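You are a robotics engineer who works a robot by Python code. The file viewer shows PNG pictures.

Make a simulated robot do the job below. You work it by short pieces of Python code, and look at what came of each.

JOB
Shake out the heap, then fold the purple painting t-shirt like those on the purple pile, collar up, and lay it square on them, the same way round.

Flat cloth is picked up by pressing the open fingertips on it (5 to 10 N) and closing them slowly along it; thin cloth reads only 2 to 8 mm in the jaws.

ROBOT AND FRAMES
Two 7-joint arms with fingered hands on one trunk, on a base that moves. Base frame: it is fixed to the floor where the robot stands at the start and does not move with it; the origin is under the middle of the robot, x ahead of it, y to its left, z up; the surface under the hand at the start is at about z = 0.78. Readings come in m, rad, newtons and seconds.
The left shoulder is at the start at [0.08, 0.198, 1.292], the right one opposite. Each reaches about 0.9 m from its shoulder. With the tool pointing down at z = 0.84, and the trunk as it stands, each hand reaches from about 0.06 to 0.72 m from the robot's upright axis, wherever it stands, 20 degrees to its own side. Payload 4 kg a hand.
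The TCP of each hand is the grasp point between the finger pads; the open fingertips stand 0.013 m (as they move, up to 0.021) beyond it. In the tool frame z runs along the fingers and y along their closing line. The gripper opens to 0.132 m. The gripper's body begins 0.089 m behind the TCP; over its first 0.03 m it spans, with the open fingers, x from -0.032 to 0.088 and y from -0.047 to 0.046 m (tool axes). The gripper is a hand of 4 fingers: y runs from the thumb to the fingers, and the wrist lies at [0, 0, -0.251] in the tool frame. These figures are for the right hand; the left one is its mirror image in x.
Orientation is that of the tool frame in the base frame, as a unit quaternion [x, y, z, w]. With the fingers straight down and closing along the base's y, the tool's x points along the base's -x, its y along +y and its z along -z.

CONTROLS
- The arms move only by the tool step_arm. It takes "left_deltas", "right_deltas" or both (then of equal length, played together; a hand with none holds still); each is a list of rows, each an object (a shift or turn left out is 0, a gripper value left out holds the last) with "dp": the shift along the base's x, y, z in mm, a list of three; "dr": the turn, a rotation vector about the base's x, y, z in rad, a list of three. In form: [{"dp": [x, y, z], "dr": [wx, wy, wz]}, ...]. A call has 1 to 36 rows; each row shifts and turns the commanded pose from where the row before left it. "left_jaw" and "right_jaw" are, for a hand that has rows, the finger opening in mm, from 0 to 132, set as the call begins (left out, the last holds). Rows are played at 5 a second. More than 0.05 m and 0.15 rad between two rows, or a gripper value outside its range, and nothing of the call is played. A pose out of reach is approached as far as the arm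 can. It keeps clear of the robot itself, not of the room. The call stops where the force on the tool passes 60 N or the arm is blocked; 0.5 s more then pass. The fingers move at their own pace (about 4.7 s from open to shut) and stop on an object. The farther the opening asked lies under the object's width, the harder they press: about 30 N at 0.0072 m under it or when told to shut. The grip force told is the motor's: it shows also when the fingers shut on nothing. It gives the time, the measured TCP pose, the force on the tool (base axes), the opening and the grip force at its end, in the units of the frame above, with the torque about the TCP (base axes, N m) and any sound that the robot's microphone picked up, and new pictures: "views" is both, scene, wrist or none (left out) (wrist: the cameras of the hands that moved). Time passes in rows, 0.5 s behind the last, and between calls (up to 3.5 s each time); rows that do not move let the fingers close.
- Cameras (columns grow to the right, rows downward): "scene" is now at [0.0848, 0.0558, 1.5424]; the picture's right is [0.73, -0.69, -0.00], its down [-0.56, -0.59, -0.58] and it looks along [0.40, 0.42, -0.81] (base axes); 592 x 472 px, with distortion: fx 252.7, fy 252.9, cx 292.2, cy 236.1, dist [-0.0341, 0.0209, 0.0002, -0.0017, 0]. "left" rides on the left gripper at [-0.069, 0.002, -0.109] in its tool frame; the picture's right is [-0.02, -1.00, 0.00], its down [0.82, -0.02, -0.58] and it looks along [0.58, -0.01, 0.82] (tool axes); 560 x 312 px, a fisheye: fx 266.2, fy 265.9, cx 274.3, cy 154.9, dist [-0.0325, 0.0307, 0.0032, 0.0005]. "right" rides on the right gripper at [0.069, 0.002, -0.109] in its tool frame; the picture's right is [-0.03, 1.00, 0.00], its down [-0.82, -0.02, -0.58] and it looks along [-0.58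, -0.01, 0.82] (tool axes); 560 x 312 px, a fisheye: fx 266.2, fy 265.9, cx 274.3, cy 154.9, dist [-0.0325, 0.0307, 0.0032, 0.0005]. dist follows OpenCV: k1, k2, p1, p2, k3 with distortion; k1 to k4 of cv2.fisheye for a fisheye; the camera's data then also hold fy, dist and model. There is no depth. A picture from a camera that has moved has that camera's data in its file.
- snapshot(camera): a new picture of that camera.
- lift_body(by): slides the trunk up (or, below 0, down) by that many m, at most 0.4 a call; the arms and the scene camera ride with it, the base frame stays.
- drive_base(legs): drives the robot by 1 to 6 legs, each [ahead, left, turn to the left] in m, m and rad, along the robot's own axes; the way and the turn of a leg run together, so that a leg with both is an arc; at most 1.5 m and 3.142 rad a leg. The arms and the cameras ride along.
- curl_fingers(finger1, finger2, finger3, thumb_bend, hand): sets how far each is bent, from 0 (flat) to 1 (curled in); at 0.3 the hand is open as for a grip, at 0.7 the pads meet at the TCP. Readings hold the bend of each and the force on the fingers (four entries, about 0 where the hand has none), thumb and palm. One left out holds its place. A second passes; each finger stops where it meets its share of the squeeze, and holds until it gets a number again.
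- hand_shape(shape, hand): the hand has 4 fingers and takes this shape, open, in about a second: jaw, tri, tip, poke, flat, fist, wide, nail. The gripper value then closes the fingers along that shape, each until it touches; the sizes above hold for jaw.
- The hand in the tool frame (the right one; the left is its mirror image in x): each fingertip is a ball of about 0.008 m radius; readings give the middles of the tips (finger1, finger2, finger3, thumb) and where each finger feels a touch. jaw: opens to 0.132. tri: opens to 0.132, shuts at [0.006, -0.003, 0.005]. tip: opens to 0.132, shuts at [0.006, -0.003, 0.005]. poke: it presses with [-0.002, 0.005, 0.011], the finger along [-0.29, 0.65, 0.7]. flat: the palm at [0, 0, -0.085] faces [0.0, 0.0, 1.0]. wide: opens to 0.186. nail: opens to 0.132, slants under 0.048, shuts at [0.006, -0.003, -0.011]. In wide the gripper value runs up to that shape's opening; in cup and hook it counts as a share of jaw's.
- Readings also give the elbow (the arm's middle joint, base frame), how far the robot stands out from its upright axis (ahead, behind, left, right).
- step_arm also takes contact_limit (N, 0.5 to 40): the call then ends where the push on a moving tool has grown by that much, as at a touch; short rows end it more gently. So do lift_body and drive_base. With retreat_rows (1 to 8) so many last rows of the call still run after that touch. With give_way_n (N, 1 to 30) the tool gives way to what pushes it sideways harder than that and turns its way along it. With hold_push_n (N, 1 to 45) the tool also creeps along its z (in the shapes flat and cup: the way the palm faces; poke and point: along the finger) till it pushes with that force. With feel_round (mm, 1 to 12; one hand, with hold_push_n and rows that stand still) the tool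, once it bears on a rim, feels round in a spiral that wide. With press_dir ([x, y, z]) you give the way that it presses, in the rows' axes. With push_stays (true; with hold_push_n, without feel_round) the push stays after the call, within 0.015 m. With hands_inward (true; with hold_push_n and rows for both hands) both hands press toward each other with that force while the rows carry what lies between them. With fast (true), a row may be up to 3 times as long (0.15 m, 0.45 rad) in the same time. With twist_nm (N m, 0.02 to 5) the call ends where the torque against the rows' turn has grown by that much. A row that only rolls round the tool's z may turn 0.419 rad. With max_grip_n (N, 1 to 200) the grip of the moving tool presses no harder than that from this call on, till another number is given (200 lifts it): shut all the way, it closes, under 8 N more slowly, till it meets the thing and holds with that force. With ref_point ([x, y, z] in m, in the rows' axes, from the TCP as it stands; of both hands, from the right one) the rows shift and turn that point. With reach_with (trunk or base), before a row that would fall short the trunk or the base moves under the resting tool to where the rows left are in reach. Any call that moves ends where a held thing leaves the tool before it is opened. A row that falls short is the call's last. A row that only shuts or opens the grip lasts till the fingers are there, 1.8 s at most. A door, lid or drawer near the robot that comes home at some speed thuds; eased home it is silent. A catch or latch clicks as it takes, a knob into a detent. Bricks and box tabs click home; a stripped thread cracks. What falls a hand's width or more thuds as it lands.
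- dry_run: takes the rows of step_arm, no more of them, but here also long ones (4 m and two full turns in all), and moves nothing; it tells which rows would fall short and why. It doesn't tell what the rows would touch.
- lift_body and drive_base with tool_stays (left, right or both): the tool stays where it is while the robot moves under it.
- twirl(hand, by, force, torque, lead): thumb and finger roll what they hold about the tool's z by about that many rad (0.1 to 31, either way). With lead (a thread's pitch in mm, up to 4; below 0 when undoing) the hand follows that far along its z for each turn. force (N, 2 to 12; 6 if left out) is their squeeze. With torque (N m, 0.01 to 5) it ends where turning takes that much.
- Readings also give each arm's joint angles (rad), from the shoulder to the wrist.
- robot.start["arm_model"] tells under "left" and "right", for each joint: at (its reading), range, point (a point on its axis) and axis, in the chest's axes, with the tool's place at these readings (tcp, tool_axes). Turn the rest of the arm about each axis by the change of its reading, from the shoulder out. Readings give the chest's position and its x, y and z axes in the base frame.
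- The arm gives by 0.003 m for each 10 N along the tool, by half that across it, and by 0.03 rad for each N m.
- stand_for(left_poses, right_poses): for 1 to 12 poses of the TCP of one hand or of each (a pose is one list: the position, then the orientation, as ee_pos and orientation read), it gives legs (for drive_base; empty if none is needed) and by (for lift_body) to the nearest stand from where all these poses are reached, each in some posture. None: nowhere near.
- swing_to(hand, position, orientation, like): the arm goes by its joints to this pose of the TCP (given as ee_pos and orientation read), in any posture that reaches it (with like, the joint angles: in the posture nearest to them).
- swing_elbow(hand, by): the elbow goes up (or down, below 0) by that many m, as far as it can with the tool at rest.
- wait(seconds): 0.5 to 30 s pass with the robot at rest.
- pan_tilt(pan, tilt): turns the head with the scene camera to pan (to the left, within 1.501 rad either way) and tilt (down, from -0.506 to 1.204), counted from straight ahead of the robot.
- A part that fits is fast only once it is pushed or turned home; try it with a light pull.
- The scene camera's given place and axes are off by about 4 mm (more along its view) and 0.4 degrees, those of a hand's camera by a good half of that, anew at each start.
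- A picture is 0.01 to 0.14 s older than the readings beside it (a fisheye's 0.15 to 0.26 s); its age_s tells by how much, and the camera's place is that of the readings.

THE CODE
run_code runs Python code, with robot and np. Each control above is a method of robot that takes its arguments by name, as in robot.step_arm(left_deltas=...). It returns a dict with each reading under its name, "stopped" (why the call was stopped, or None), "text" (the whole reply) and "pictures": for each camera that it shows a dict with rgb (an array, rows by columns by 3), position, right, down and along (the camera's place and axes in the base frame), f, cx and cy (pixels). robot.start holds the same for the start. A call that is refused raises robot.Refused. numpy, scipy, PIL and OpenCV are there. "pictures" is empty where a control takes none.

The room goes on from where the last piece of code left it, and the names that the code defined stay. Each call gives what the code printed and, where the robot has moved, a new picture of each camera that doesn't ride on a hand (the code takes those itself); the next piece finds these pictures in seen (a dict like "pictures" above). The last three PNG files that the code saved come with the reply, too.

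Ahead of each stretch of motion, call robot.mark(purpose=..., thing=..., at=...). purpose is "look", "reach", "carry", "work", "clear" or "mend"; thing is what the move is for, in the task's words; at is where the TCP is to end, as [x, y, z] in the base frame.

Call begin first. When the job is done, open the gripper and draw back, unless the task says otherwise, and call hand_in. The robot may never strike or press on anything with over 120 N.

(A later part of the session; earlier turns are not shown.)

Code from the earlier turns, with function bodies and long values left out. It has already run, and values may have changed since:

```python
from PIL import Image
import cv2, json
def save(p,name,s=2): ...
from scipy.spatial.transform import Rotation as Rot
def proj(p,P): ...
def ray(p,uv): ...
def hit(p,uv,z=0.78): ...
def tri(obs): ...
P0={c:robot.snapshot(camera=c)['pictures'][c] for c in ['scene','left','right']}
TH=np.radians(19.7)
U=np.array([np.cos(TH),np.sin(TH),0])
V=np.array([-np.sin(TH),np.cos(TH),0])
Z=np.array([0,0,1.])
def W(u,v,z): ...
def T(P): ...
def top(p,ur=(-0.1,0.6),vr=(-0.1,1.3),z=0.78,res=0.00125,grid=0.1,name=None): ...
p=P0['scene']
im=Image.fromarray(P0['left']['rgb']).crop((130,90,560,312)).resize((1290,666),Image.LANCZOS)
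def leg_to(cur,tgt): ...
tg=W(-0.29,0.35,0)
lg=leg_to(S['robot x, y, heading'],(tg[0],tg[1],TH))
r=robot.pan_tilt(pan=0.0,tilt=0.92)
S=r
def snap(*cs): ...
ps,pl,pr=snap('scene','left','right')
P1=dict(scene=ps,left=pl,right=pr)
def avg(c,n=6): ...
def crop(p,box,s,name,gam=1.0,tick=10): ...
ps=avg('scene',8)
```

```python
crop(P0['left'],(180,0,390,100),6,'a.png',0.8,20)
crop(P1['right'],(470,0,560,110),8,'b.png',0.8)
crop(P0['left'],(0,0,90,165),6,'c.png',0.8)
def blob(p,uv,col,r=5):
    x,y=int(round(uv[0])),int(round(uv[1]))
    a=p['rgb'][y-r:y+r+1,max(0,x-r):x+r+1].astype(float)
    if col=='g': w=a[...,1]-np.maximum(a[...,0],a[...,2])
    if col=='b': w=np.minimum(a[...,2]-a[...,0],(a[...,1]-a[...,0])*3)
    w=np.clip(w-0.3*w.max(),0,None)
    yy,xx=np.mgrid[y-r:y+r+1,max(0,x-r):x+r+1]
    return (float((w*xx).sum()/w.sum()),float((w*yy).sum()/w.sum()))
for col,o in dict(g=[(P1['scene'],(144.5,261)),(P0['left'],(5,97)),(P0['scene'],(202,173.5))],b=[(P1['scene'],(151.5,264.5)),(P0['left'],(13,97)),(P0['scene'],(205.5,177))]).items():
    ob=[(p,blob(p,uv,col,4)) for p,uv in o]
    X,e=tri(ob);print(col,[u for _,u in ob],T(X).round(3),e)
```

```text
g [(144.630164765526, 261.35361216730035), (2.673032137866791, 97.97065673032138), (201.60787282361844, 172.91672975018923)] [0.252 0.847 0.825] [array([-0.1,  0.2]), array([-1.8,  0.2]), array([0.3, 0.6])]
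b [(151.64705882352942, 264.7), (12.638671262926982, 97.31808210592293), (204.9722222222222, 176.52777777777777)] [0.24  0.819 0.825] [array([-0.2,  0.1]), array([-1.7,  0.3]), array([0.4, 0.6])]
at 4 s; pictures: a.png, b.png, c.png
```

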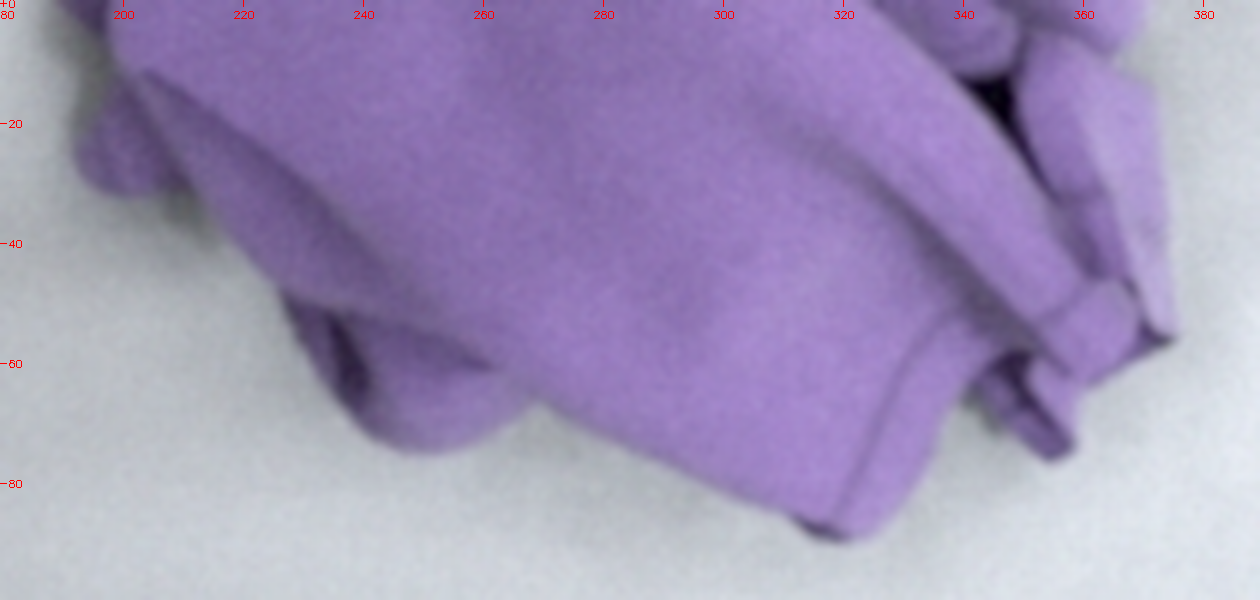

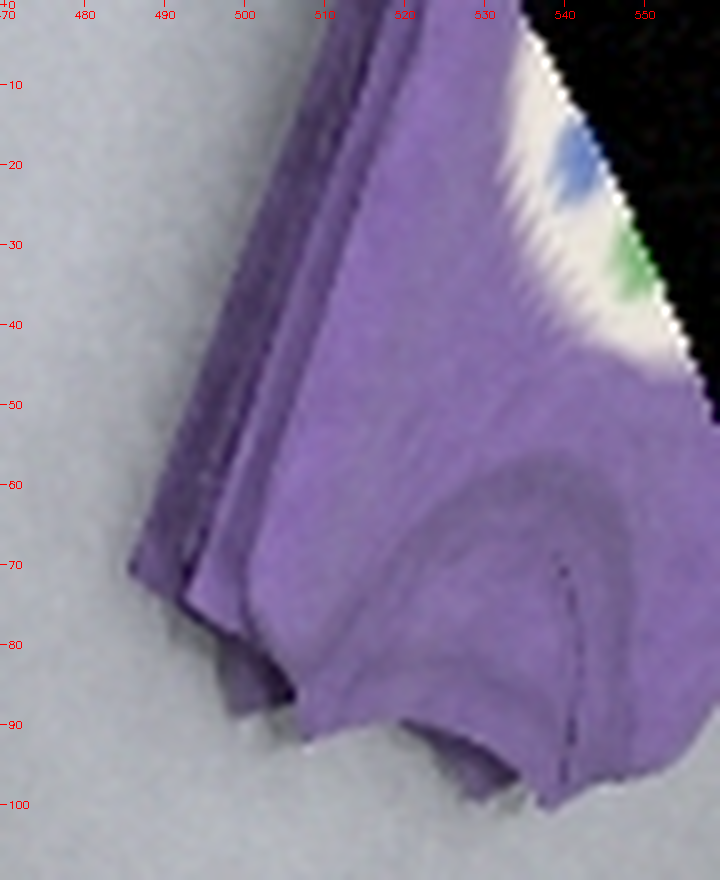

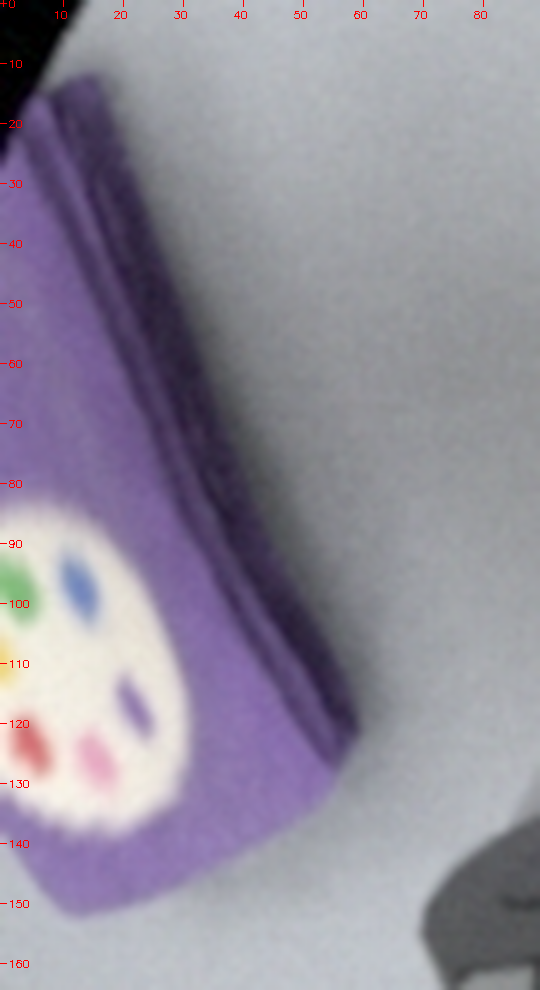

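```python
a=top(P1['scene'],ur=(0.1,0.42),vr=(0.7,1.0),z=0.822,res=0.0006,grid=0.05)
b=top(P0['left'],ur=(0.1,0.42),vr=(0.7,1.0),z=0.822,res=0.0006,grid=0.05)
c=top(P1['right'],ur=(0.1,0.42),vr=(0.7,1.0),z=0.822,res=0.0006,grid=0.05)
Image.fromarray(np.hstack([a,b,c])).save('a.png')
for n,o in dict(hemcorner=[(P1['scene'],(279,319)),(P0['left'],(322,89))],
   c2=[(P1['scene'],(294,321)),(P0['left'],(356,76))],c3=[(P1['scene'],(303.5,316)),(P0['left'],(375,56))],
   hole=[(P1['scene'],(293,290.5)),(P0['left'],(345,15))],
   fold=[(P1['scene'],(253.5,276)),(P0['left'],(204,12))]).items():
    X,e=tri(o);print(n,T(X).round(3),e)
X,e=tri([(P1['scene'],(316,280)),(P0['scene'],(321,233))]);print('sleeve',T(X).round(3),e)
AM=robot.start['arm_model']
def fk_chest(h,q):
    m=AM[h]; R=np.eye(3); t=np.zeros(3); pts=[];axs=[]
    for i in range(7):
        a=np.array(m['axis'][i]);a=a/np.linalg.norm(a);p=np.array(m['point'][i])
        pts.append(R@p+t);axs.append(R@a)
        Ri=Rot.from_rotvec(a*(q[i]-m['at'][i])).as_matrix()
        t=R@(p-Ri@p)+t;R=R@Ri
    return R@np.array(m['tcp'])+t,R@np.array(m['tool_axes']).T,np.array(pts),np.array(axs)
def fk(h,q,S):
    p,R,pts,ax=fk_chest(h,q);C=np.array(S['chest axes']).T;c=np.array(S['chest position'])
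    return C@p+c,C@R,pts@C.T+c,ax@C.T
for h in ['left','right']:
    p,R,pts,_=fk(h,S[h+'_joint angles'],S);print(p.round(4),S[h+'_ee_pos'],Rot.from_matrix(R).as_quat().round(3));print(T(pts).round(3))
```

```text
hemcorner [0.071 0.392 0.812] [array([-0.7,  0.1]), array([ 1.7, -0.8])]
c2 [0.071 0.348 0.797] [array([-0.7,  0.2]), array([ 1.5, -0.8])]
c3 [0.088 0.319 0.793] [array([-0.5,  0.2]), array([ 1.2, -0.7])]
hole [0.15  0.352 0.836] [array([-0.8,  0.3]), array([ 2.2, -1.3])]
fold [0.193 0.474 0.847] [array([-0.3, -0.1]), array([ 1.2, -0.3])]
sleeve [0.203 0.276 0.807] [array([ 0.1, -0.2]), array([-0.1,  0.1])]
[0.2417 0.8757 0.9799] [0.2434, 0.8781, 0.9776] [-0.178  0.984  0.001  0.001]
[[-0.212  0.544  1.392]
 [-0.212  0.544  1.292]
 [-0.234  0.523  1.127]
 [-0.11   0.641  1.137]
 [-0.036  0.713  1.145]
 [ 0.101  0.844  1.231]
 [ 0.101  0.844  1.161]]
[0.6104 0.5543 1.0096] [0.6125, 0.557, 1.0082] [-0.178  0.984 -0.    -0.   ]
[[-0.206  0.149  1.392]
 [-0.206  0.149  1.292]
 [-0.084  0.209  1.195]
 [ 0.071  0.285  1.196]
 [ 0.164  0.331  1.194]
 [ 0.34   0.417  1.261]
 [ 0.34   0.417  1.191]]
at 4 s; pictures: a.png
```

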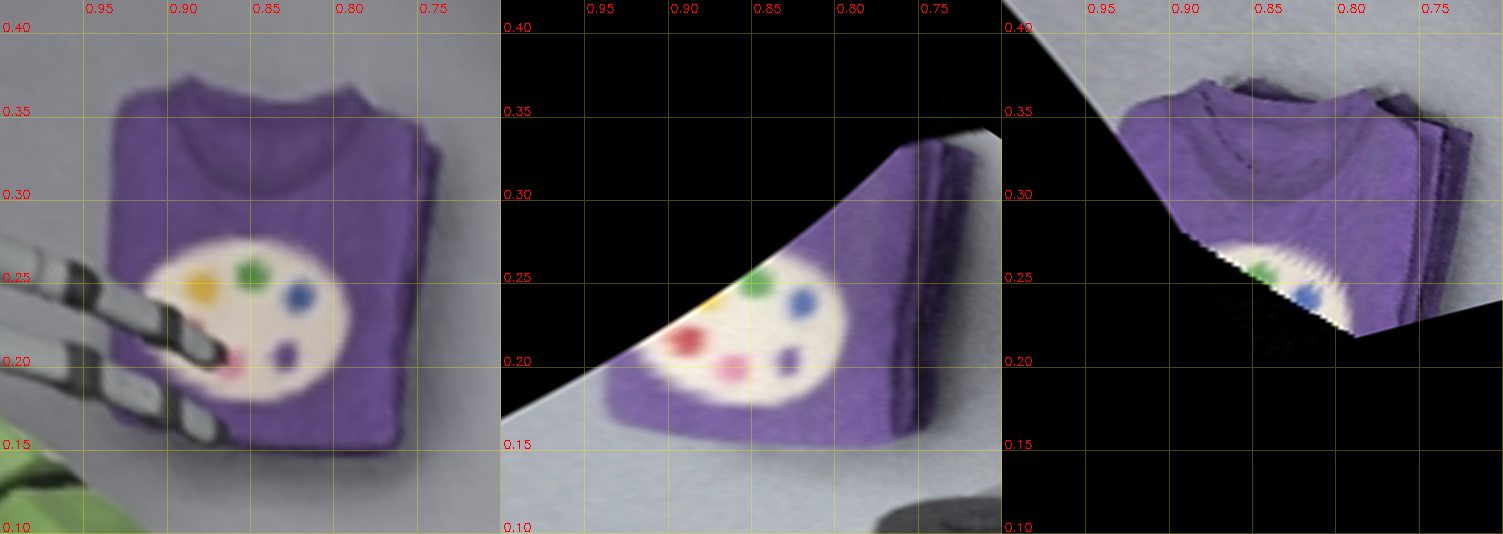

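```python
from scipy.spatial.transform import Slerp
from scipy.interpolate import PchipInterpolator
B=np.stack([U,V,Z],1)   # table axes -> base
def nrm(a): a=np.asarray(a,float); return a/np.linalg.norm(a)
def ori(z,y):
    z=nrm(z);y=np.asarray(y,float);y=nrm(y-z*(y@z));x=np.cross(y,z)
    return Rot.from_matrix(B@np.stack([x,y,z],1))
def cur(h): return T(S[h+'_ee_pos']),Rot.from_quat(S[h+'_orientation'])
def path(h,wps,n=None,vmax=0.04,wmax=0.12,start=None,ease=True):
    """wps: list of (pos in table frame, Rot or None). Returns poses at n rows."""
    p0,R0=start if start is not None else cur(h)
    Ps=[np.array(p0,float)];Rs=[R0]
    for p,R in wps:
        Ps.append(np.array(p,float) if p is not None else Ps[-1]);Rs.append(R if R is not None else Rs[-1])
    Ps=np.array(Ps)
    d=[max(np.linalg.norm(Ps[i+1]-Ps[i])/vmax,(Rs[i+1]*Rs[i].inv()).magnitude()/wmax,1e-3) for i in range(len(Ps)-1)]
    s=np.concatenate([[0],np.cumsum(d)])
    if n is None: n=max(1,int(np.ceil(s[-1]*(1.15 if ease else 1)+(1 if ease else 0))))
    t=np.linspace(0,1,n+1)
    if ease and n>3:
        w=np.minimum(1,np.minimum((np.arange(n)+0.8)/2.2,(n-np.arange(n)-0.2)/2.2));t=np.concatenate([[0],np.cumsum(w)])/w.sum()
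    ss=np.clip(t*s[-1],0,s[-1])
    PP=PchipInterpolator(s,Ps)(ss) if len(s)>2 else Ps[0]+(Ps[1]-Ps[0])*t[:,None]
    RR=Slerp(s,Rot.concatenate(Rs))(ss)
    return PP,RR
def rows_of(PP,RR):
    return [dict(dp=[float(x) for x in (B@(PP[i+1]-PP[i]))*1000],dr=[float(x) for x in (RR[i+1]*RR[i].inv()).as_rotvec()]) for i in range(len(PP)-1)]
def plan(L=None,R=None,n=None,sl=None,sr=None,**k):
    ns=[len(path(h,w,start=s,**k)[0])-1 for h,w,s in (('left',L,sl),('right',R,sr)) if w]
    n=n or max(ns); o={}
    for h,w,s in (('left',L,sl),('right',R,sr)):
        if w: o[h+'_deltas']=rows_of(*path(h,w,n=n,start=s,**k))
    return o
def show(r=None):
    r=r or S
    print('t',r['clock'],'stopped',r['stopped'])
    for h in ['left','right']:
        M=B.T@Rot.from_quat(r[h+'_orientation']).as_matrix()
        print(h,T(r[h+'_ee_pos']).round(4),'z',M[:,2].round(2),'y',M[:,1].round(2),'F',(B.T@np.array(r[h+'_force'])).round(1),'w',r[h+'_grip_width'],'gf',r[h+'_grasp_force'],'ff',r[h+'_finger forces'],'\n   q',r[h+'_joint angles'],'elb',T(r[h+'_elbow']).round(2))
    for l in r['text'].split('\n'):
        if not l.startswith(('left_','right_','clock','trunk','robot x','stands','chest','head')): print('  >',l)
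def go(o,**k):
    global S
    S=robot.step_arm(**o,**k); show(); return S
def dry(o):
    r=robot.dry_run(**o); print(r['text']); return r
al=np.radians(40)
az=np.radians(-15)
hd=np.array([np.cos(az),np.sin(az),0])
RgL=ori(hd*np.cos(al)-Z*np.sin(al),Z)
RrR=ori([0,0,-1],[-1,0,0])
o=plan(L=[((0.02,0.62,0.96),ori([0.3,-0.1,-1],[1,0.8,0])),((0.035,0.41,0.865),RgL)],R=[((0.15,0.17,0.98),RrR)])
print(len(o['left_deltas']));r=dry(o);print(r.keys())
RhL=ori([0.6,-0.55,-0.45],[0.5,0.3,1])
o2=plan(L=[((0.02,0.62,0.96),ori([0.3,-0.1,-1],[1,0.8,0])),((0.035,0.41,0.865),RgL),((0.098,0.392,0.815),RgL),((0.15,0.40,1.05),RgL),((0.2,0.42,1.40),RhL)],n=36)
dry(o2)
crop(P1['left'],(490,0,560,130),7,'a.png',0.6)
```

```text
21
left hand would fall short: row 4, 5, 6, 7, 8, 9, 10, 11, 12, 13, 14, 15, 16 (row 4: the arm would meet the robot's body; short by 0.004 m and 0.017 rad; another posture of the arm reaches the last pose; with reach_with the robot looks for a place from which the rows are in reach)
right hand would fall short: row 17, 18, 19, 21 (row 17: joint 3, 6 at its end (1 is at the shoulder); short by 0.007 m and 0.035 rad; the last pose is in reach with the trunk moved by 0.05 m; with reach_with the robot looks for a place from which the rows are in reach)
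left fingertips at the last pose, as now bent (base frame): [[0.378, 0.43, 0.92], [0.375, 0.466, 0.919], [0.28, 0.458, 0.806], [0.283, 0.422, 0.806]]
right fingertips at the last pose, as now bent (base frame): [[0.451, 0.214, 0.975], [0.439, 0.247, 0.975], [0.578, 0.298, 0.975], [0.59, 0.264, 0.975]]
dict_keys(['stopped', 'text', 'left hand would fall short', 'right hand would fall short', 'left fingertips at the last pose, as now bent (base frame)', 'right fingertips at the last pose, as now bent (base frame)', 'pictures'])
left hand would fall short: row 4, 5, 6, 7, 8, 9, 10, 11, 12, 13, 14, 15, 16, 17, 18, 19, 20, 21, 22, 23, 24, 25, 26, 27, 28, 29, 30, 31, 32, 33, 34, 35, 36 (row 4: the arm would meet the robot's body; short by 0.015 m and 0.052 rad; another posture of the arm reaches the last pose; with reach_with the robot looks for a place from which the rows are in reach)
left fingertips at the last pose, as now bent (base frame): [[0.521, 0.513, 1.462], [0.525, 0.545, 1.446], [0.439, 0.5, 1.335], [0.435, 0.468, 1.351]]
at 4 s; pictures: scene, a.png
```

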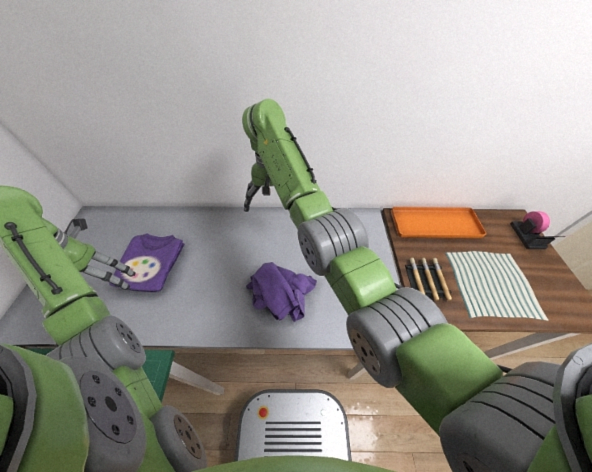

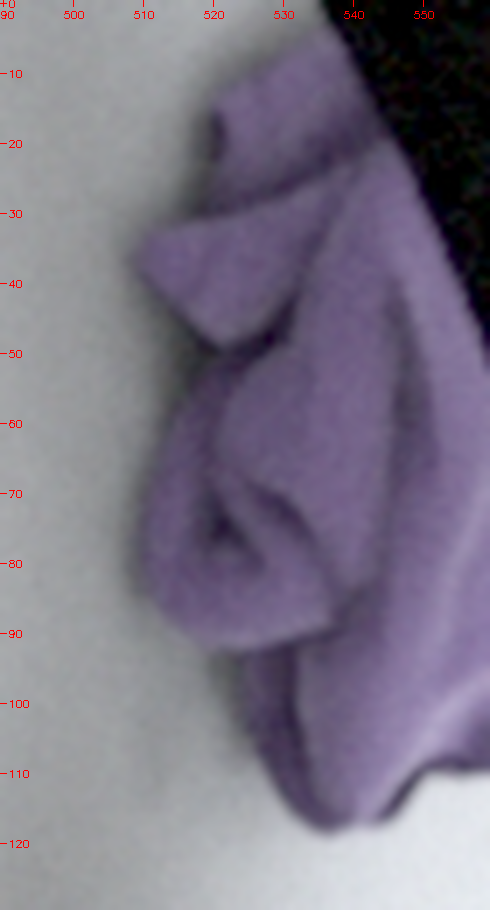

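```python
robot.mark(purpose='reach',thing='hem corner of the heap',at=list(W(0.09,0.395,0.815)))
S=robot.lift_body(by=0.12);show()
def short(o):
    r=robot.dry_run(**o)
    return [ (k[:5],v) for k,v in r.items() if 'short' in k and v] , r['text']
def dryp(o):
    t=robot.dry_run(**o)['text']
    print('   ',' | '.join(l[:230] for l in t.split('\n') if 'fingertips' not in l))
for azd in (-15,-30,-45):
  for ald in (40,50):
    al=np.radians(ald);az=np.radians(azd);hd=np.array([np.cos(az),np.sin(az),0]);zt=hd*np.cos(al)-Z*np.sin(al)
    RgL=ori(zt,Z);g=np.array([0.098,0.392,0.815])
    print(azd,ald)
    dryp(plan(L=[((0.14,0.62,1.0),ori([0.3,-0.2,-1],[1,0.3,0])),(g-0.07*zt,RgL),(g,RgL),((0.17,0.40,1.05),RgL),((0.27,0.42,1.40),RhL)],n=36))
dryp(plan(R=[((0.15,0.17,0.98),RrR)]))
```

```text
t 6.2 stopped None
left [0.1043 0.8465 1.0972] z [-0.  0. -1.] y [-0.01  1.    0.  ] F [-1.5 -1.3  0.8] w 0.1319 gf 0.0 ff [0.0, 0.0, 0.0, 0.0, 0.0, 0.0] 
   q [0.75, -0.182, 1.616, 0.56, 1.105, -2.648, 1.925] elb [-0.11  0.64  1.26]
right [0.3431 0.4196 1.1276] z [-0. -0. -1.] y [-0.01  1.   -0.  ] F [ 0.4  0.5 -1.6] w 0.1319 gf 0.1 ff [0.1, 0.0, 0.1, 0.0, 0.0, 0.0] 
   q [-0.443, 0.949, 0.431, 0.522, 2.197, 2.445, 1.072] elb [0.07 0.29 1.32]
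-15 40
    left hand would fall short: row 31, 32, 33, 34, 35, 36 (row 31: the arm would meet the other arm; short by 0.008 m and 0.017 rad; the last pose is in reach with the trunk moved by -0.05 m; with reach_with the robot looks for a pla
-15 50
    left hand would fall short: row 31, 32, 33, 34, 35, 36 (row 31: the arm would meet the other arm; short by 0.009 m and 0.017 rad; the last pose is in reach with the trunk moved by -0.05 m; with reach_with the robot looks for a pla
-30 40
    left hand would fall short: row 15, 16, 17, 18, 19, 20, 21, 22, 23, 24, 31, 32, 33, 34, 35, 36 (row 15: the arm would meet the robot's body; short by 0.015 m and 0.052 rad; the last pose is in reach with the trunk moved by -0.05 m
-30 50
    left hand would fall short: row 31, 32, 33, 34, 35, 36 (row 31: the arm would meet the other arm; short by 0.006 m and 0.017 rad; the last pose is in reach with the trunk moved by -0.05 m; with reach_with the robot looks for a pla
-45 40
    left hand would fall short: row 16, 17, 18, 19, 20, 21, 22, 23, 24, 25, 26, 32, 33, 34, 35, 36 (row 16: the arm would meet the robot's body; short by 0.017 m and 0.07 rad; the last pose is in reach with the trunk moved by -0.05 m;
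-45 50
    left hand would fall short: row 32, 33, 34, 35, 36 (row 32: the arm would meet the other arm; short by 0.044 m and 0.087 rad; the last pose is in reach with the trunk moved by -0.05 m; with reach_with the robot looks for a place f
    every row is in reach
at 6 s; pictures: scene
```

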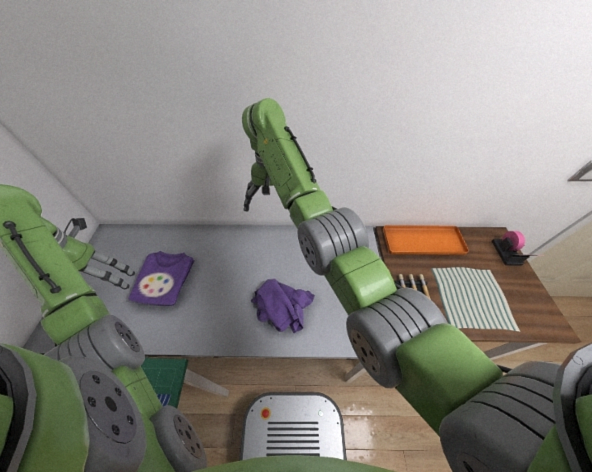

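```python
al=np.radians(42);az=np.radians(-12);hd=np.array([np.cos(az),np.sin(az),0]);zt=hd*np.cos(al)-Z*np.sin(al)
RgL=ori(zt,Z);g=np.array([0.098,0.392,0.815])
o=plan(L=[((0.13,0.60,1.0),ori([0.3,-0.15,-1],[1,0.3,0])),(g-0.085*zt,RgL)],R=[((0.16,0.17,0.99),RrR)])
dryp(o)
go(o,left_jaw=56,right_jaw=90)
ps,pl,pr=avg('scene',4),avg('left',4),avg('right',4);P2=dict(scene=ps,left=pl,right=pr)
save(pl,'left.png');save(pr,'right.png');crop(ps,(220,260,340,380),8,'a.png',0.7)
```

```text
every row is in reach
t 9.4 stopped stopped in row 14 (left hand): the arm was blocked (arm near the robot's body); the commanded pose is now the measured one
left [0.1305 0.6157 1.0085] z [ 0.28 -0.13 -0.95] y [0.9  0.39 0.21] F [ 0.8 -1.3  0. ] w 0.0553 gf 0.0 ff [0.0, 0.0, 0.0, 0.0, 0.0, 0.0] 
   q [0.347, -0.695, 1.154, 1.571, 1.04, -2.262, 0.92] elb [-0.21  0.54  1.15]
right [0.2346 0.2715 1.046 ] z [-0.  0. -1.] y [-0.81  0.59  0.  ] F [-0.5  1.2 -1.3] w 0.0891 gf 0.0 ff [0.0, 0.0, 0.1, 0.1, 0.0, 0.0] 
   q [-0.253, -0.096, 1.374, 0.641, 2.18, 2.475, -0.065] elb [-0.06  0.19  1.23]
  > left joints allow a turn about the tool's z of: [4.363, -0.175]
  > right joints allow a turn about the tool's z of: [3.316, -2.967]
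  > stops so far: 1
  > stopped in row 14 (left hand): the arm was blocked (arm near the robot's body); the commanded pose is now the measured one
at 9 s; pictures: scene, left.png, right.png, a.png
```

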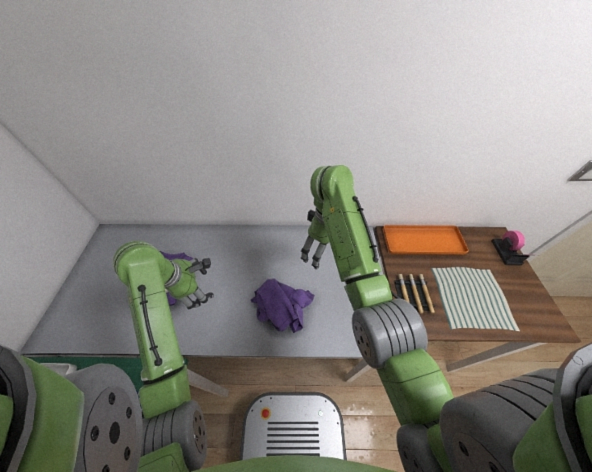

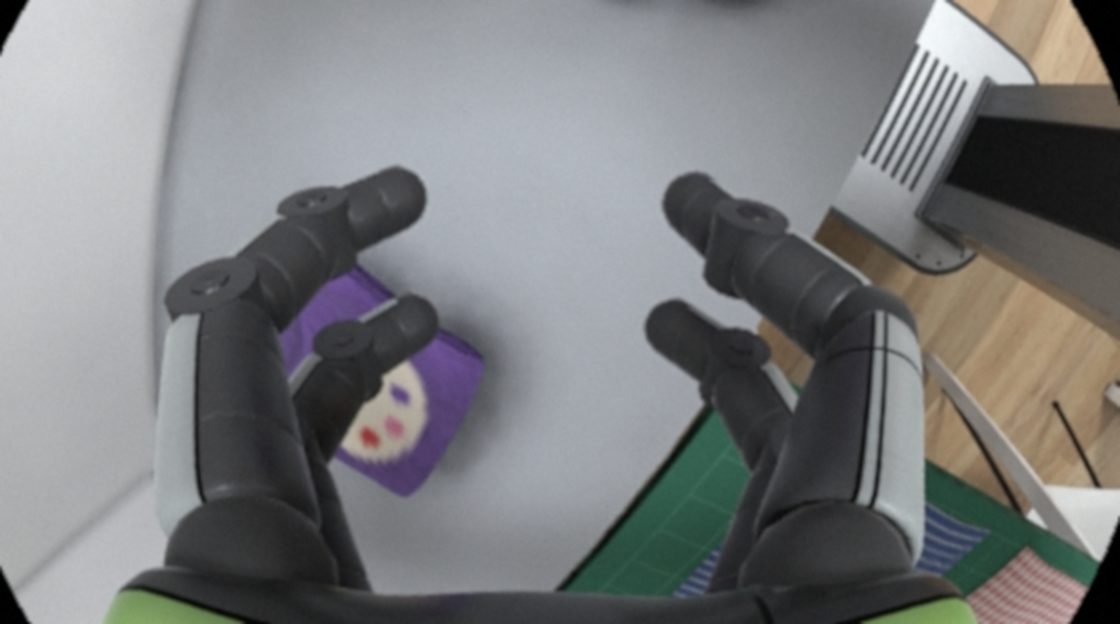

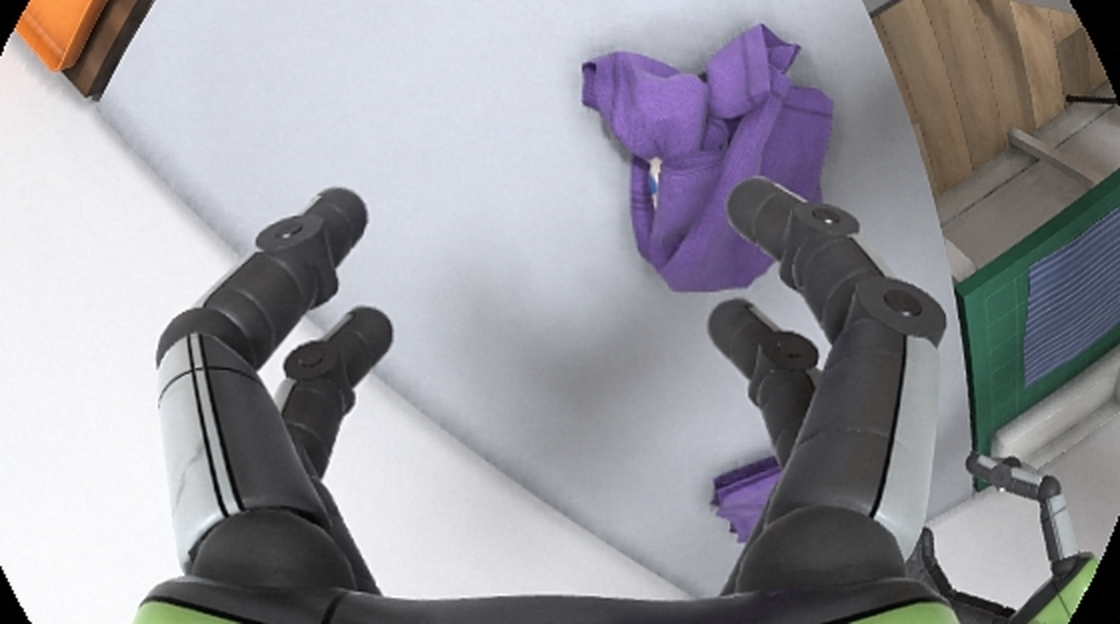

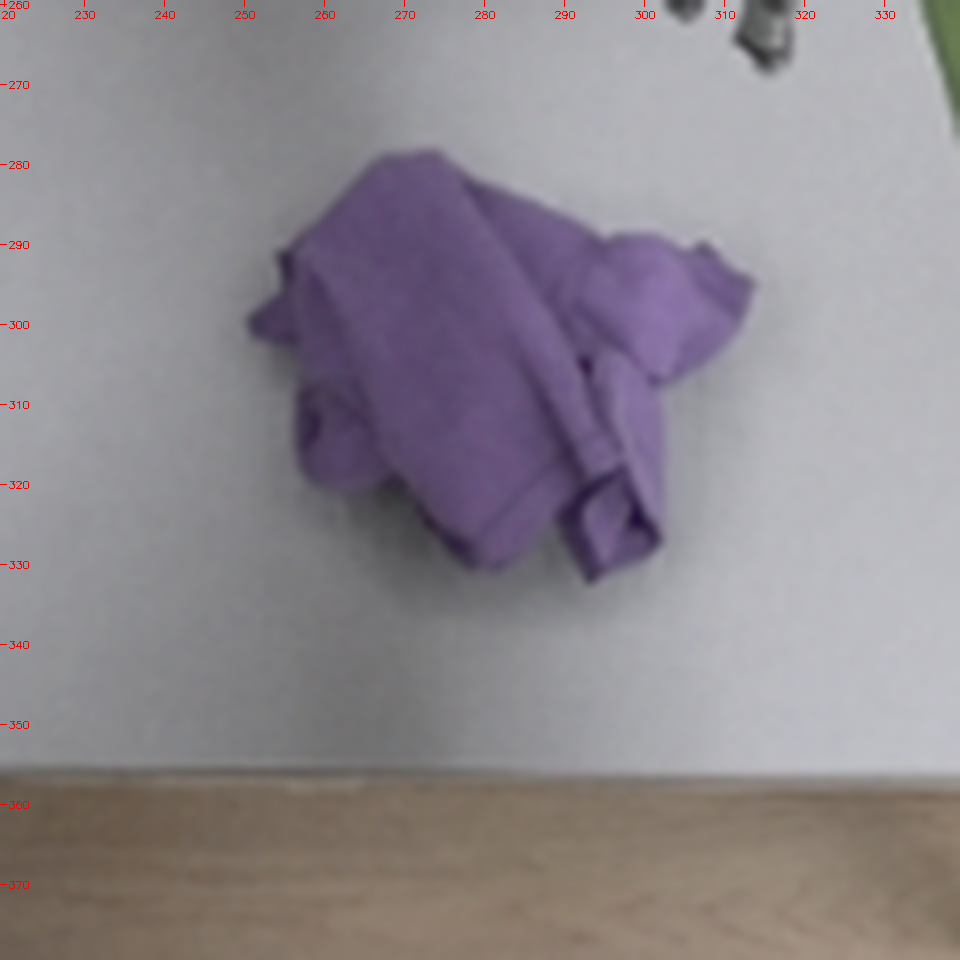

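```python
crop(P2['right'],(280,0,430,155),7,'a.png',0.8)
for n,o in dict(hemcorner=[(P2['scene'],(280,331)),(P0['left'],(322,89)),(P2['right'],(415.5,48))]).items():
    X,e=tri(o);print(n,T(X).round(3),e)
dryp(plan(L=[(g-0.085*zt,RgL),(g,RgL)]))
```

```text
hemcorner [0.07  0.391 0.808] [array([0. , 0.8]), array([ 2.3, -1.3]), array([0.1, 2.5])]
    every row is in reach
at 9 s; pictures: scene, a.png
```

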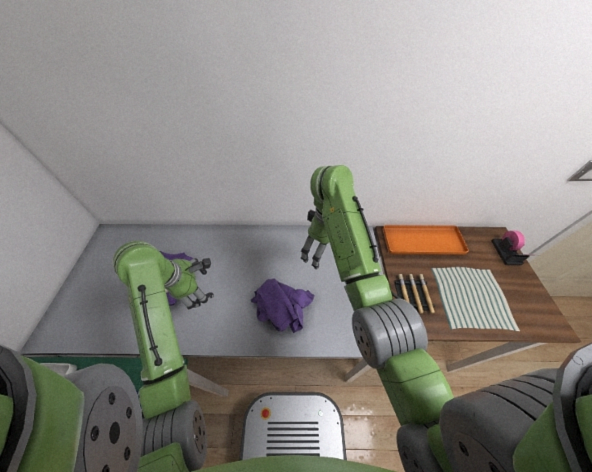

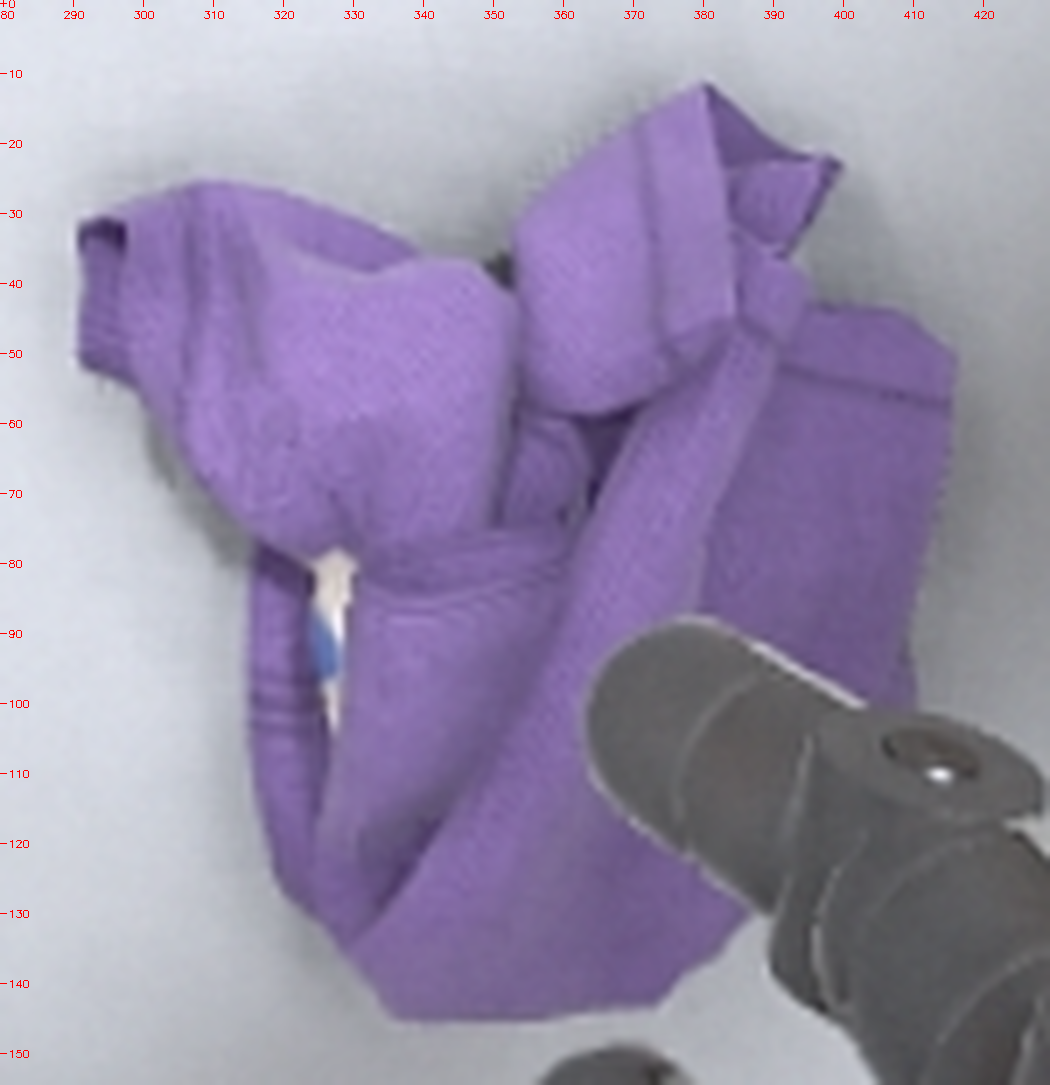

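```python
for azd in (0,12):
  for ald in (42,50):
    al=np.radians(ald);az=np.radians(azd);hd=np.array([np.cos(az),np.sin(az),0]);zt=hd*np.cos(al)-Z*np.sin(al)
    RgR=ori(zt,-Z)
    for back in (0.07,0.11,0.15):
        print(azd,ald,back,end='')
        dryp(plan(R=[((0.12,0.33,0.96),ori([0.4,0,-1],[-1,0.2,0])),(g-back*zt,RgR),(g,RgR)]))
RhR=ori([0.6,0.5,-0.5],[-0.7,0,-0.7])
dryp(plan(R=[((0.12,0.33,0.96),ori([0.4,0,-1],[-1,0.2,0])),(g-0.07*zt,RgR),(g,RgR),((0.17,0.39,1.05),RgR),((0.27,0.36,1.42),RhR)],n=36))
```

```text
0 42 0.07    every row is in reach
0 42 0.11    every row is in reach
0 42 0.15    every row is in reach
0 50 0.07    every row is in reach
0 50 0.11    every row is in reach
0 50 0.15    every row is in reach
12 42 0.07    every row is in reach
12 42 0.11    every row is in reach
12 42 0.15    every row is in reach
12 50 0.07    every row is in reach
12 50 0.11    every row is in reach
12 50 0.15    every row is in reach
    every row is in reach
at 9 s; pictures: scene
```

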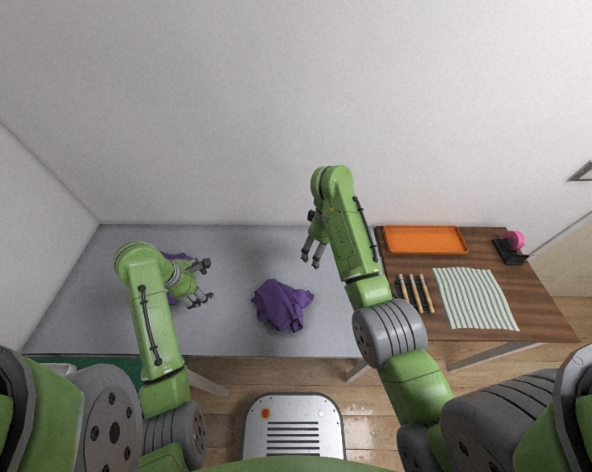

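```python
al=np.radians(42);az=0;hd=np.array([np.cos(az),np.sin(az),0]);zt=hd*np.cos(al)-Z*np.sin(al)
RgR=ori(zt,-Z);g=np.array([0.095,0.395,0.813])
robot.mark(purpose='reach',thing='hem corner of the heap',at=list(W(*g)))
o=plan(R=[((0.11,0.34,0.96),ori([0.4,0,-1],[-1,0.2,0])),(g-0.07*zt,RgR)])
go(o,right_jaw=56)
ps,pl,pr=avg('scene',4),avg('left',4),avg('right',4);P3=dict(scene=ps,left=pl,right=pr)
save(pl,'left.png');save(pr,'right.png');print(S['right_fingertips'])
```

```text
t 12.3 stopped None
left [0.1292 0.615  1.0093] z [ 0.28 -0.13 -0.95] y [0.9  0.39 0.21] F [ 1.  -1.1  0.3] w 0.0553 gf 0.0 ff [0.0, 0.1, 0.0, 0.0, 0.0, 0.0] 
   q [0.347, -0.693, 1.154, 1.569, 1.04, -2.262, 0.92] elb [-0.21  0.54  1.15]
right [0.0405 0.3941 0.8604] z [ 0.74  0.01 -0.67] y [-0.67 -0.   -0.74] F [ 0.6  0.7 -0.4] w 0.0547 gf 0.0 ff [0.0, 0.0, 0.0, 0.0, 0.0, 0.0] 
   q [-1.318, -0.646, 0.768, 1.286, 1.843, 1.524, 1.087] elb [-0.22  0.11  1.11]
  > right joints allow a turn about the tool's z of: [1.92, -4.363]
  > stops so far: 1
[[0.0173, 0.0361, 0.0044], [-0.0181, 0.0356, 0.0056], [-0.018, -0.0362, 0.0053], [0.0181, -0.0354, 0.006]]
at 12 s; pictures: scene, left.png, right.png
```

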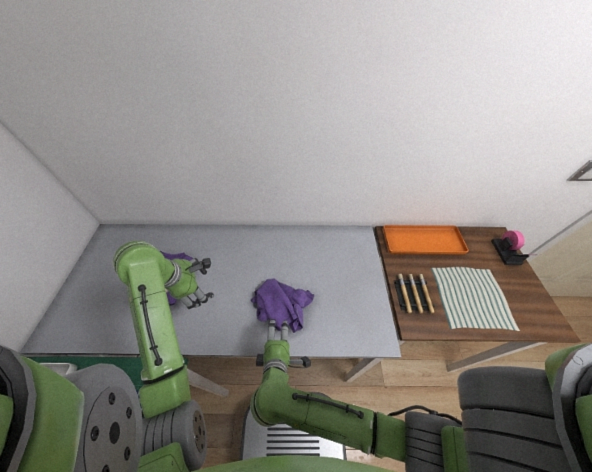

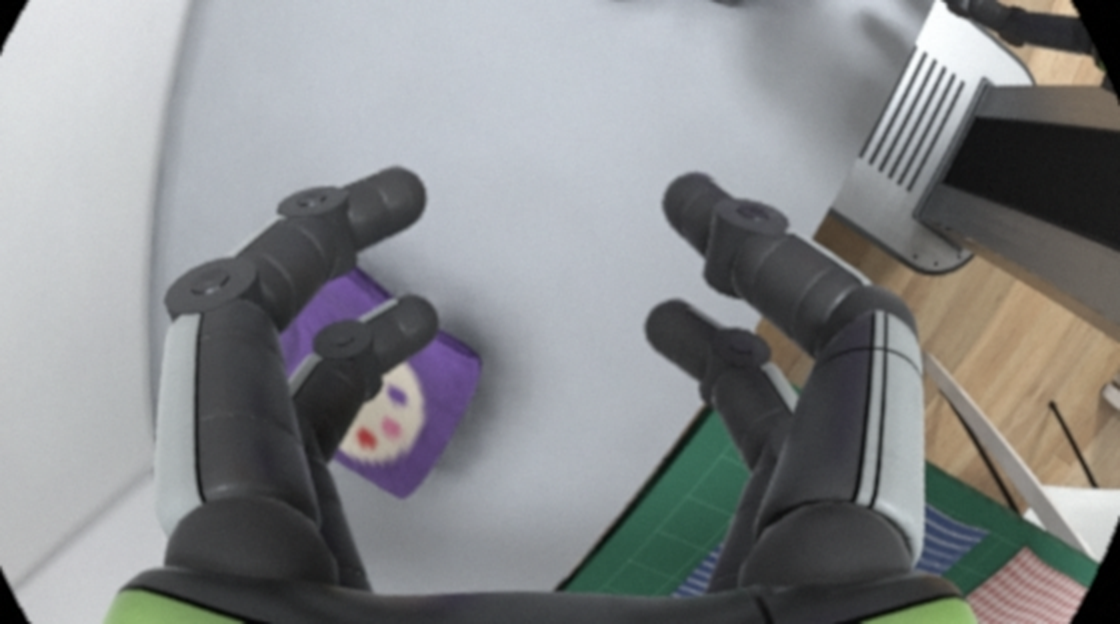

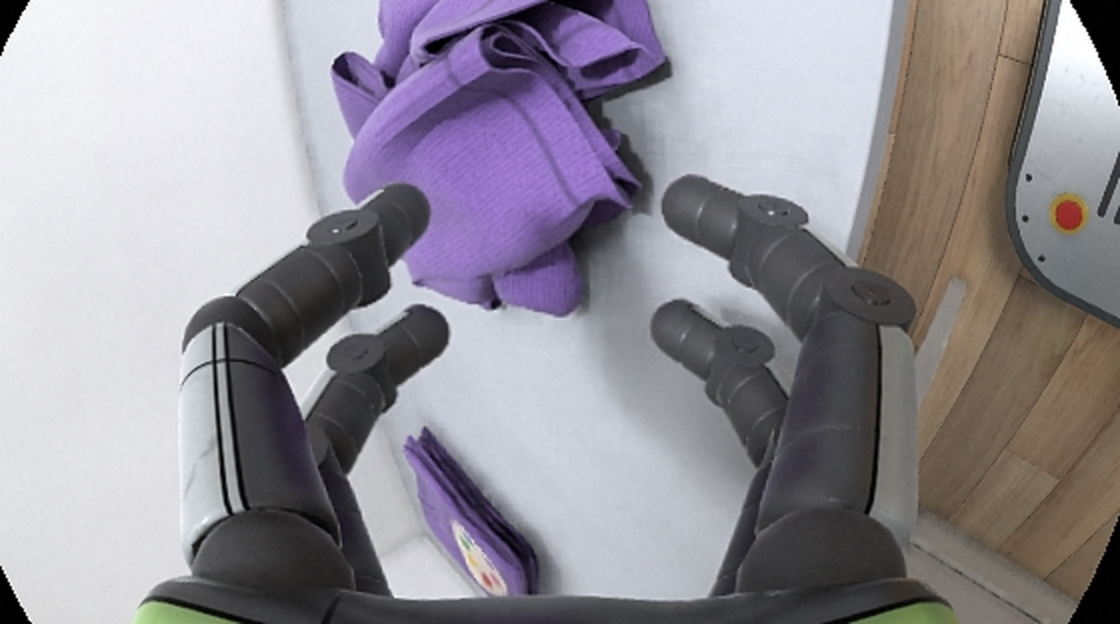

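```python
P3['right']=avg('right',8)
crop(P3['right'],(190,0,345,165),7,'a.png',0.8)
crop(P3['right'],(260,45,330,125),14,'b.png',0.7)
```

```text
at 12 s; pictures: a.png, b.png
```

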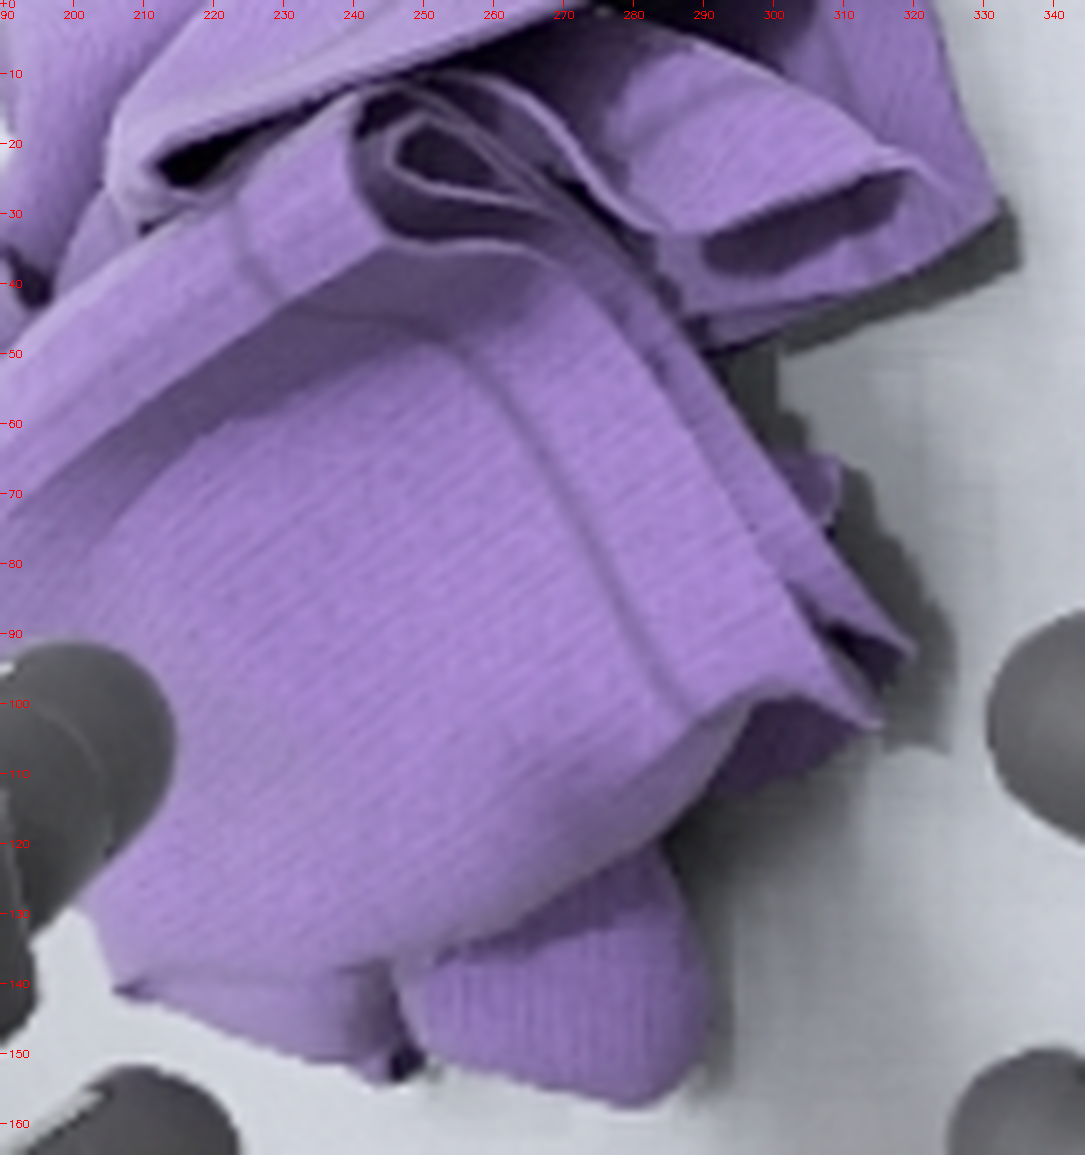

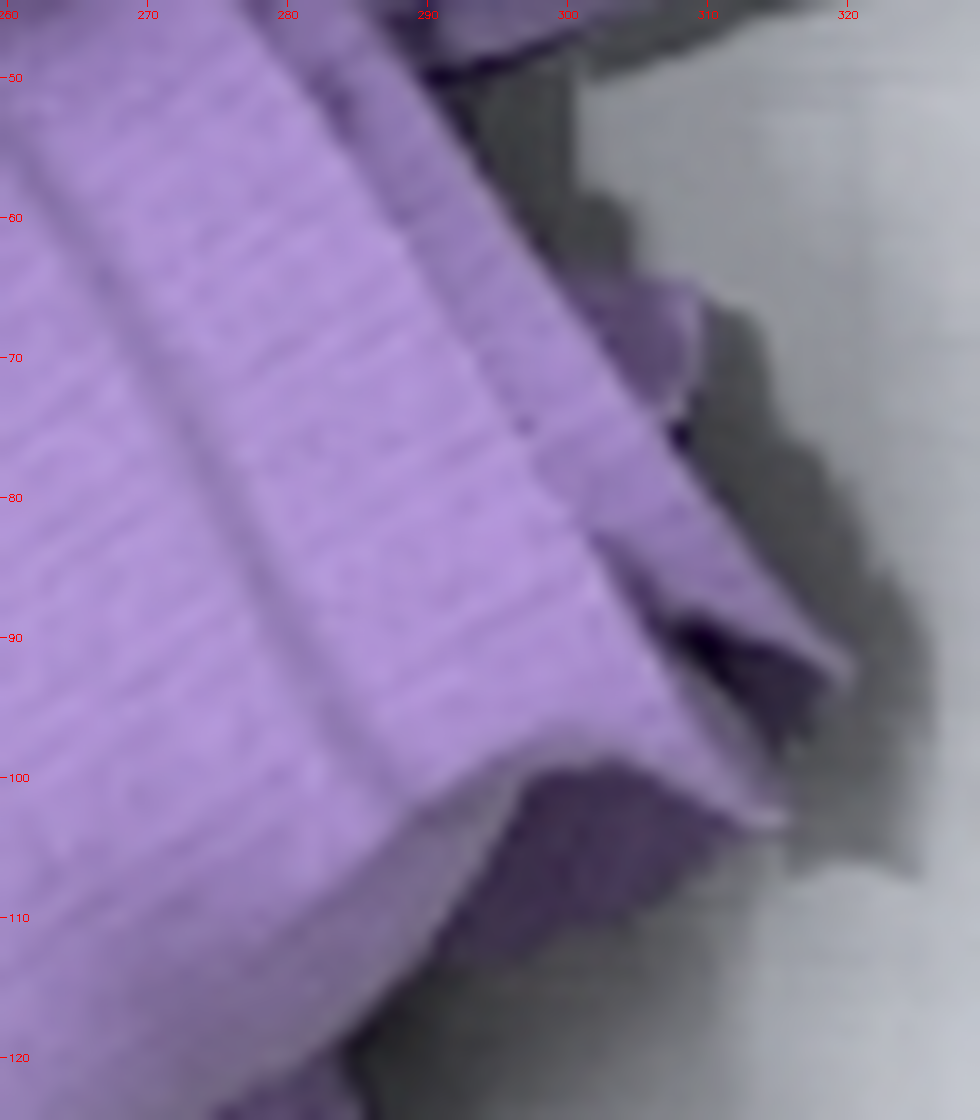

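```python
p=P3['right']
print('under',T(hit(p,(309,65),0.785)).round(3),'shadow',T(hit(p,(325,107),0.78)).round(3))
for n,o in dict(corner=[(P2['scene'],(278.5,331)),(P3['right'],(315,103)),(P2['right'],(416,52))],
  ridge=[(P2['scene'],(294,319.5)),(P3['right'],(243,33)),(P2['right'],(394,44))],
  c2=[(P2['scene'],(293.5,332)),(P3['right'],(321,22)),(P2['right'],(399,23))],
  stitch=[(P0['left'],(318,86)),(P3['right'],(288,102)),(P2['right'],(415,58))]).items():
    X,e=tri(o);print(n,T(X).round(3),e)
def tips(pos,R,w):
    return np.array([W(*pos)+R.apply([x,y*(w/2+0.008),0.005]) for x,y in ((.018,1),(-.018,1),(-.018,-1),(.018,-1))])
def overlay(p,pts,name,box=None,s=3,gam=0.8,cols=None):
    box=box or (0,0,p['rgb'].shape[1],p['rgb'].shape[0]); crop(p,box,s,name,gam,tick=20 if s<6 else 10)
    a=np.array(Image.open(name))
    for i,uv in enumerate(proj(p,np.array(pts))):
        c=(int((uv[0]-box[0]+.5)*s),int((uv[1]-box[1]+.5)*s));col=cols[i] if cols else (255,255,0)
        cv2.circle(a,c,5,col,1);cv2.putText(a,str(i),(c[0]+5,c[1]-5),0,0.4,col,1)
    Image.fromarray(a).save(name)
g=np.array([0.097,0.39,0.817])
pts=np.vstack([tips(g,RgR,0.055),tips(g,RgR,0.0)]);print(T(pts).round(3))
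overlay(p,pts,'a.png',(190,0,345,165),6)
overlay(P2['scene'],pts,'b.png',(240,270,320,345),9)
```

```text
under [0.087 0.38  0.785] shadow [0.073 0.413 0.78 ]
corner [0.07  0.398 0.802] [array([-0.5,  1.5]), array([-4.6, -4.6]), array([-0.3,  1.1])]
ridge [0.103 0.35  0.834] [array([-1.4,  0.1]), array([-2.8, -1.6]), array([-1. , -2.6])]
c2 [0.071 0.346 0.795] [array([0.1, 0.9]), array([-3.3,  1.7]), array([-1. , -0.2])]
stitch [0.078 0.398 0.816] [array([-0.3, -0.4]), array([ 0.2, -1.5]), array([0.8, 0.3])]
[[0.077 0.372 0.787]
 [0.077 0.408 0.787]
 [0.124 0.408 0.84 ]
 [0.124 0.372 0.84 ]
 [0.095 0.372 0.808]
 [0.095 0.408 0.808]
 [0.106 0.408 0.82 ]
 [0.106 0.372 0.82 ]]
at 12 s; pictures: a.png, b.png
```

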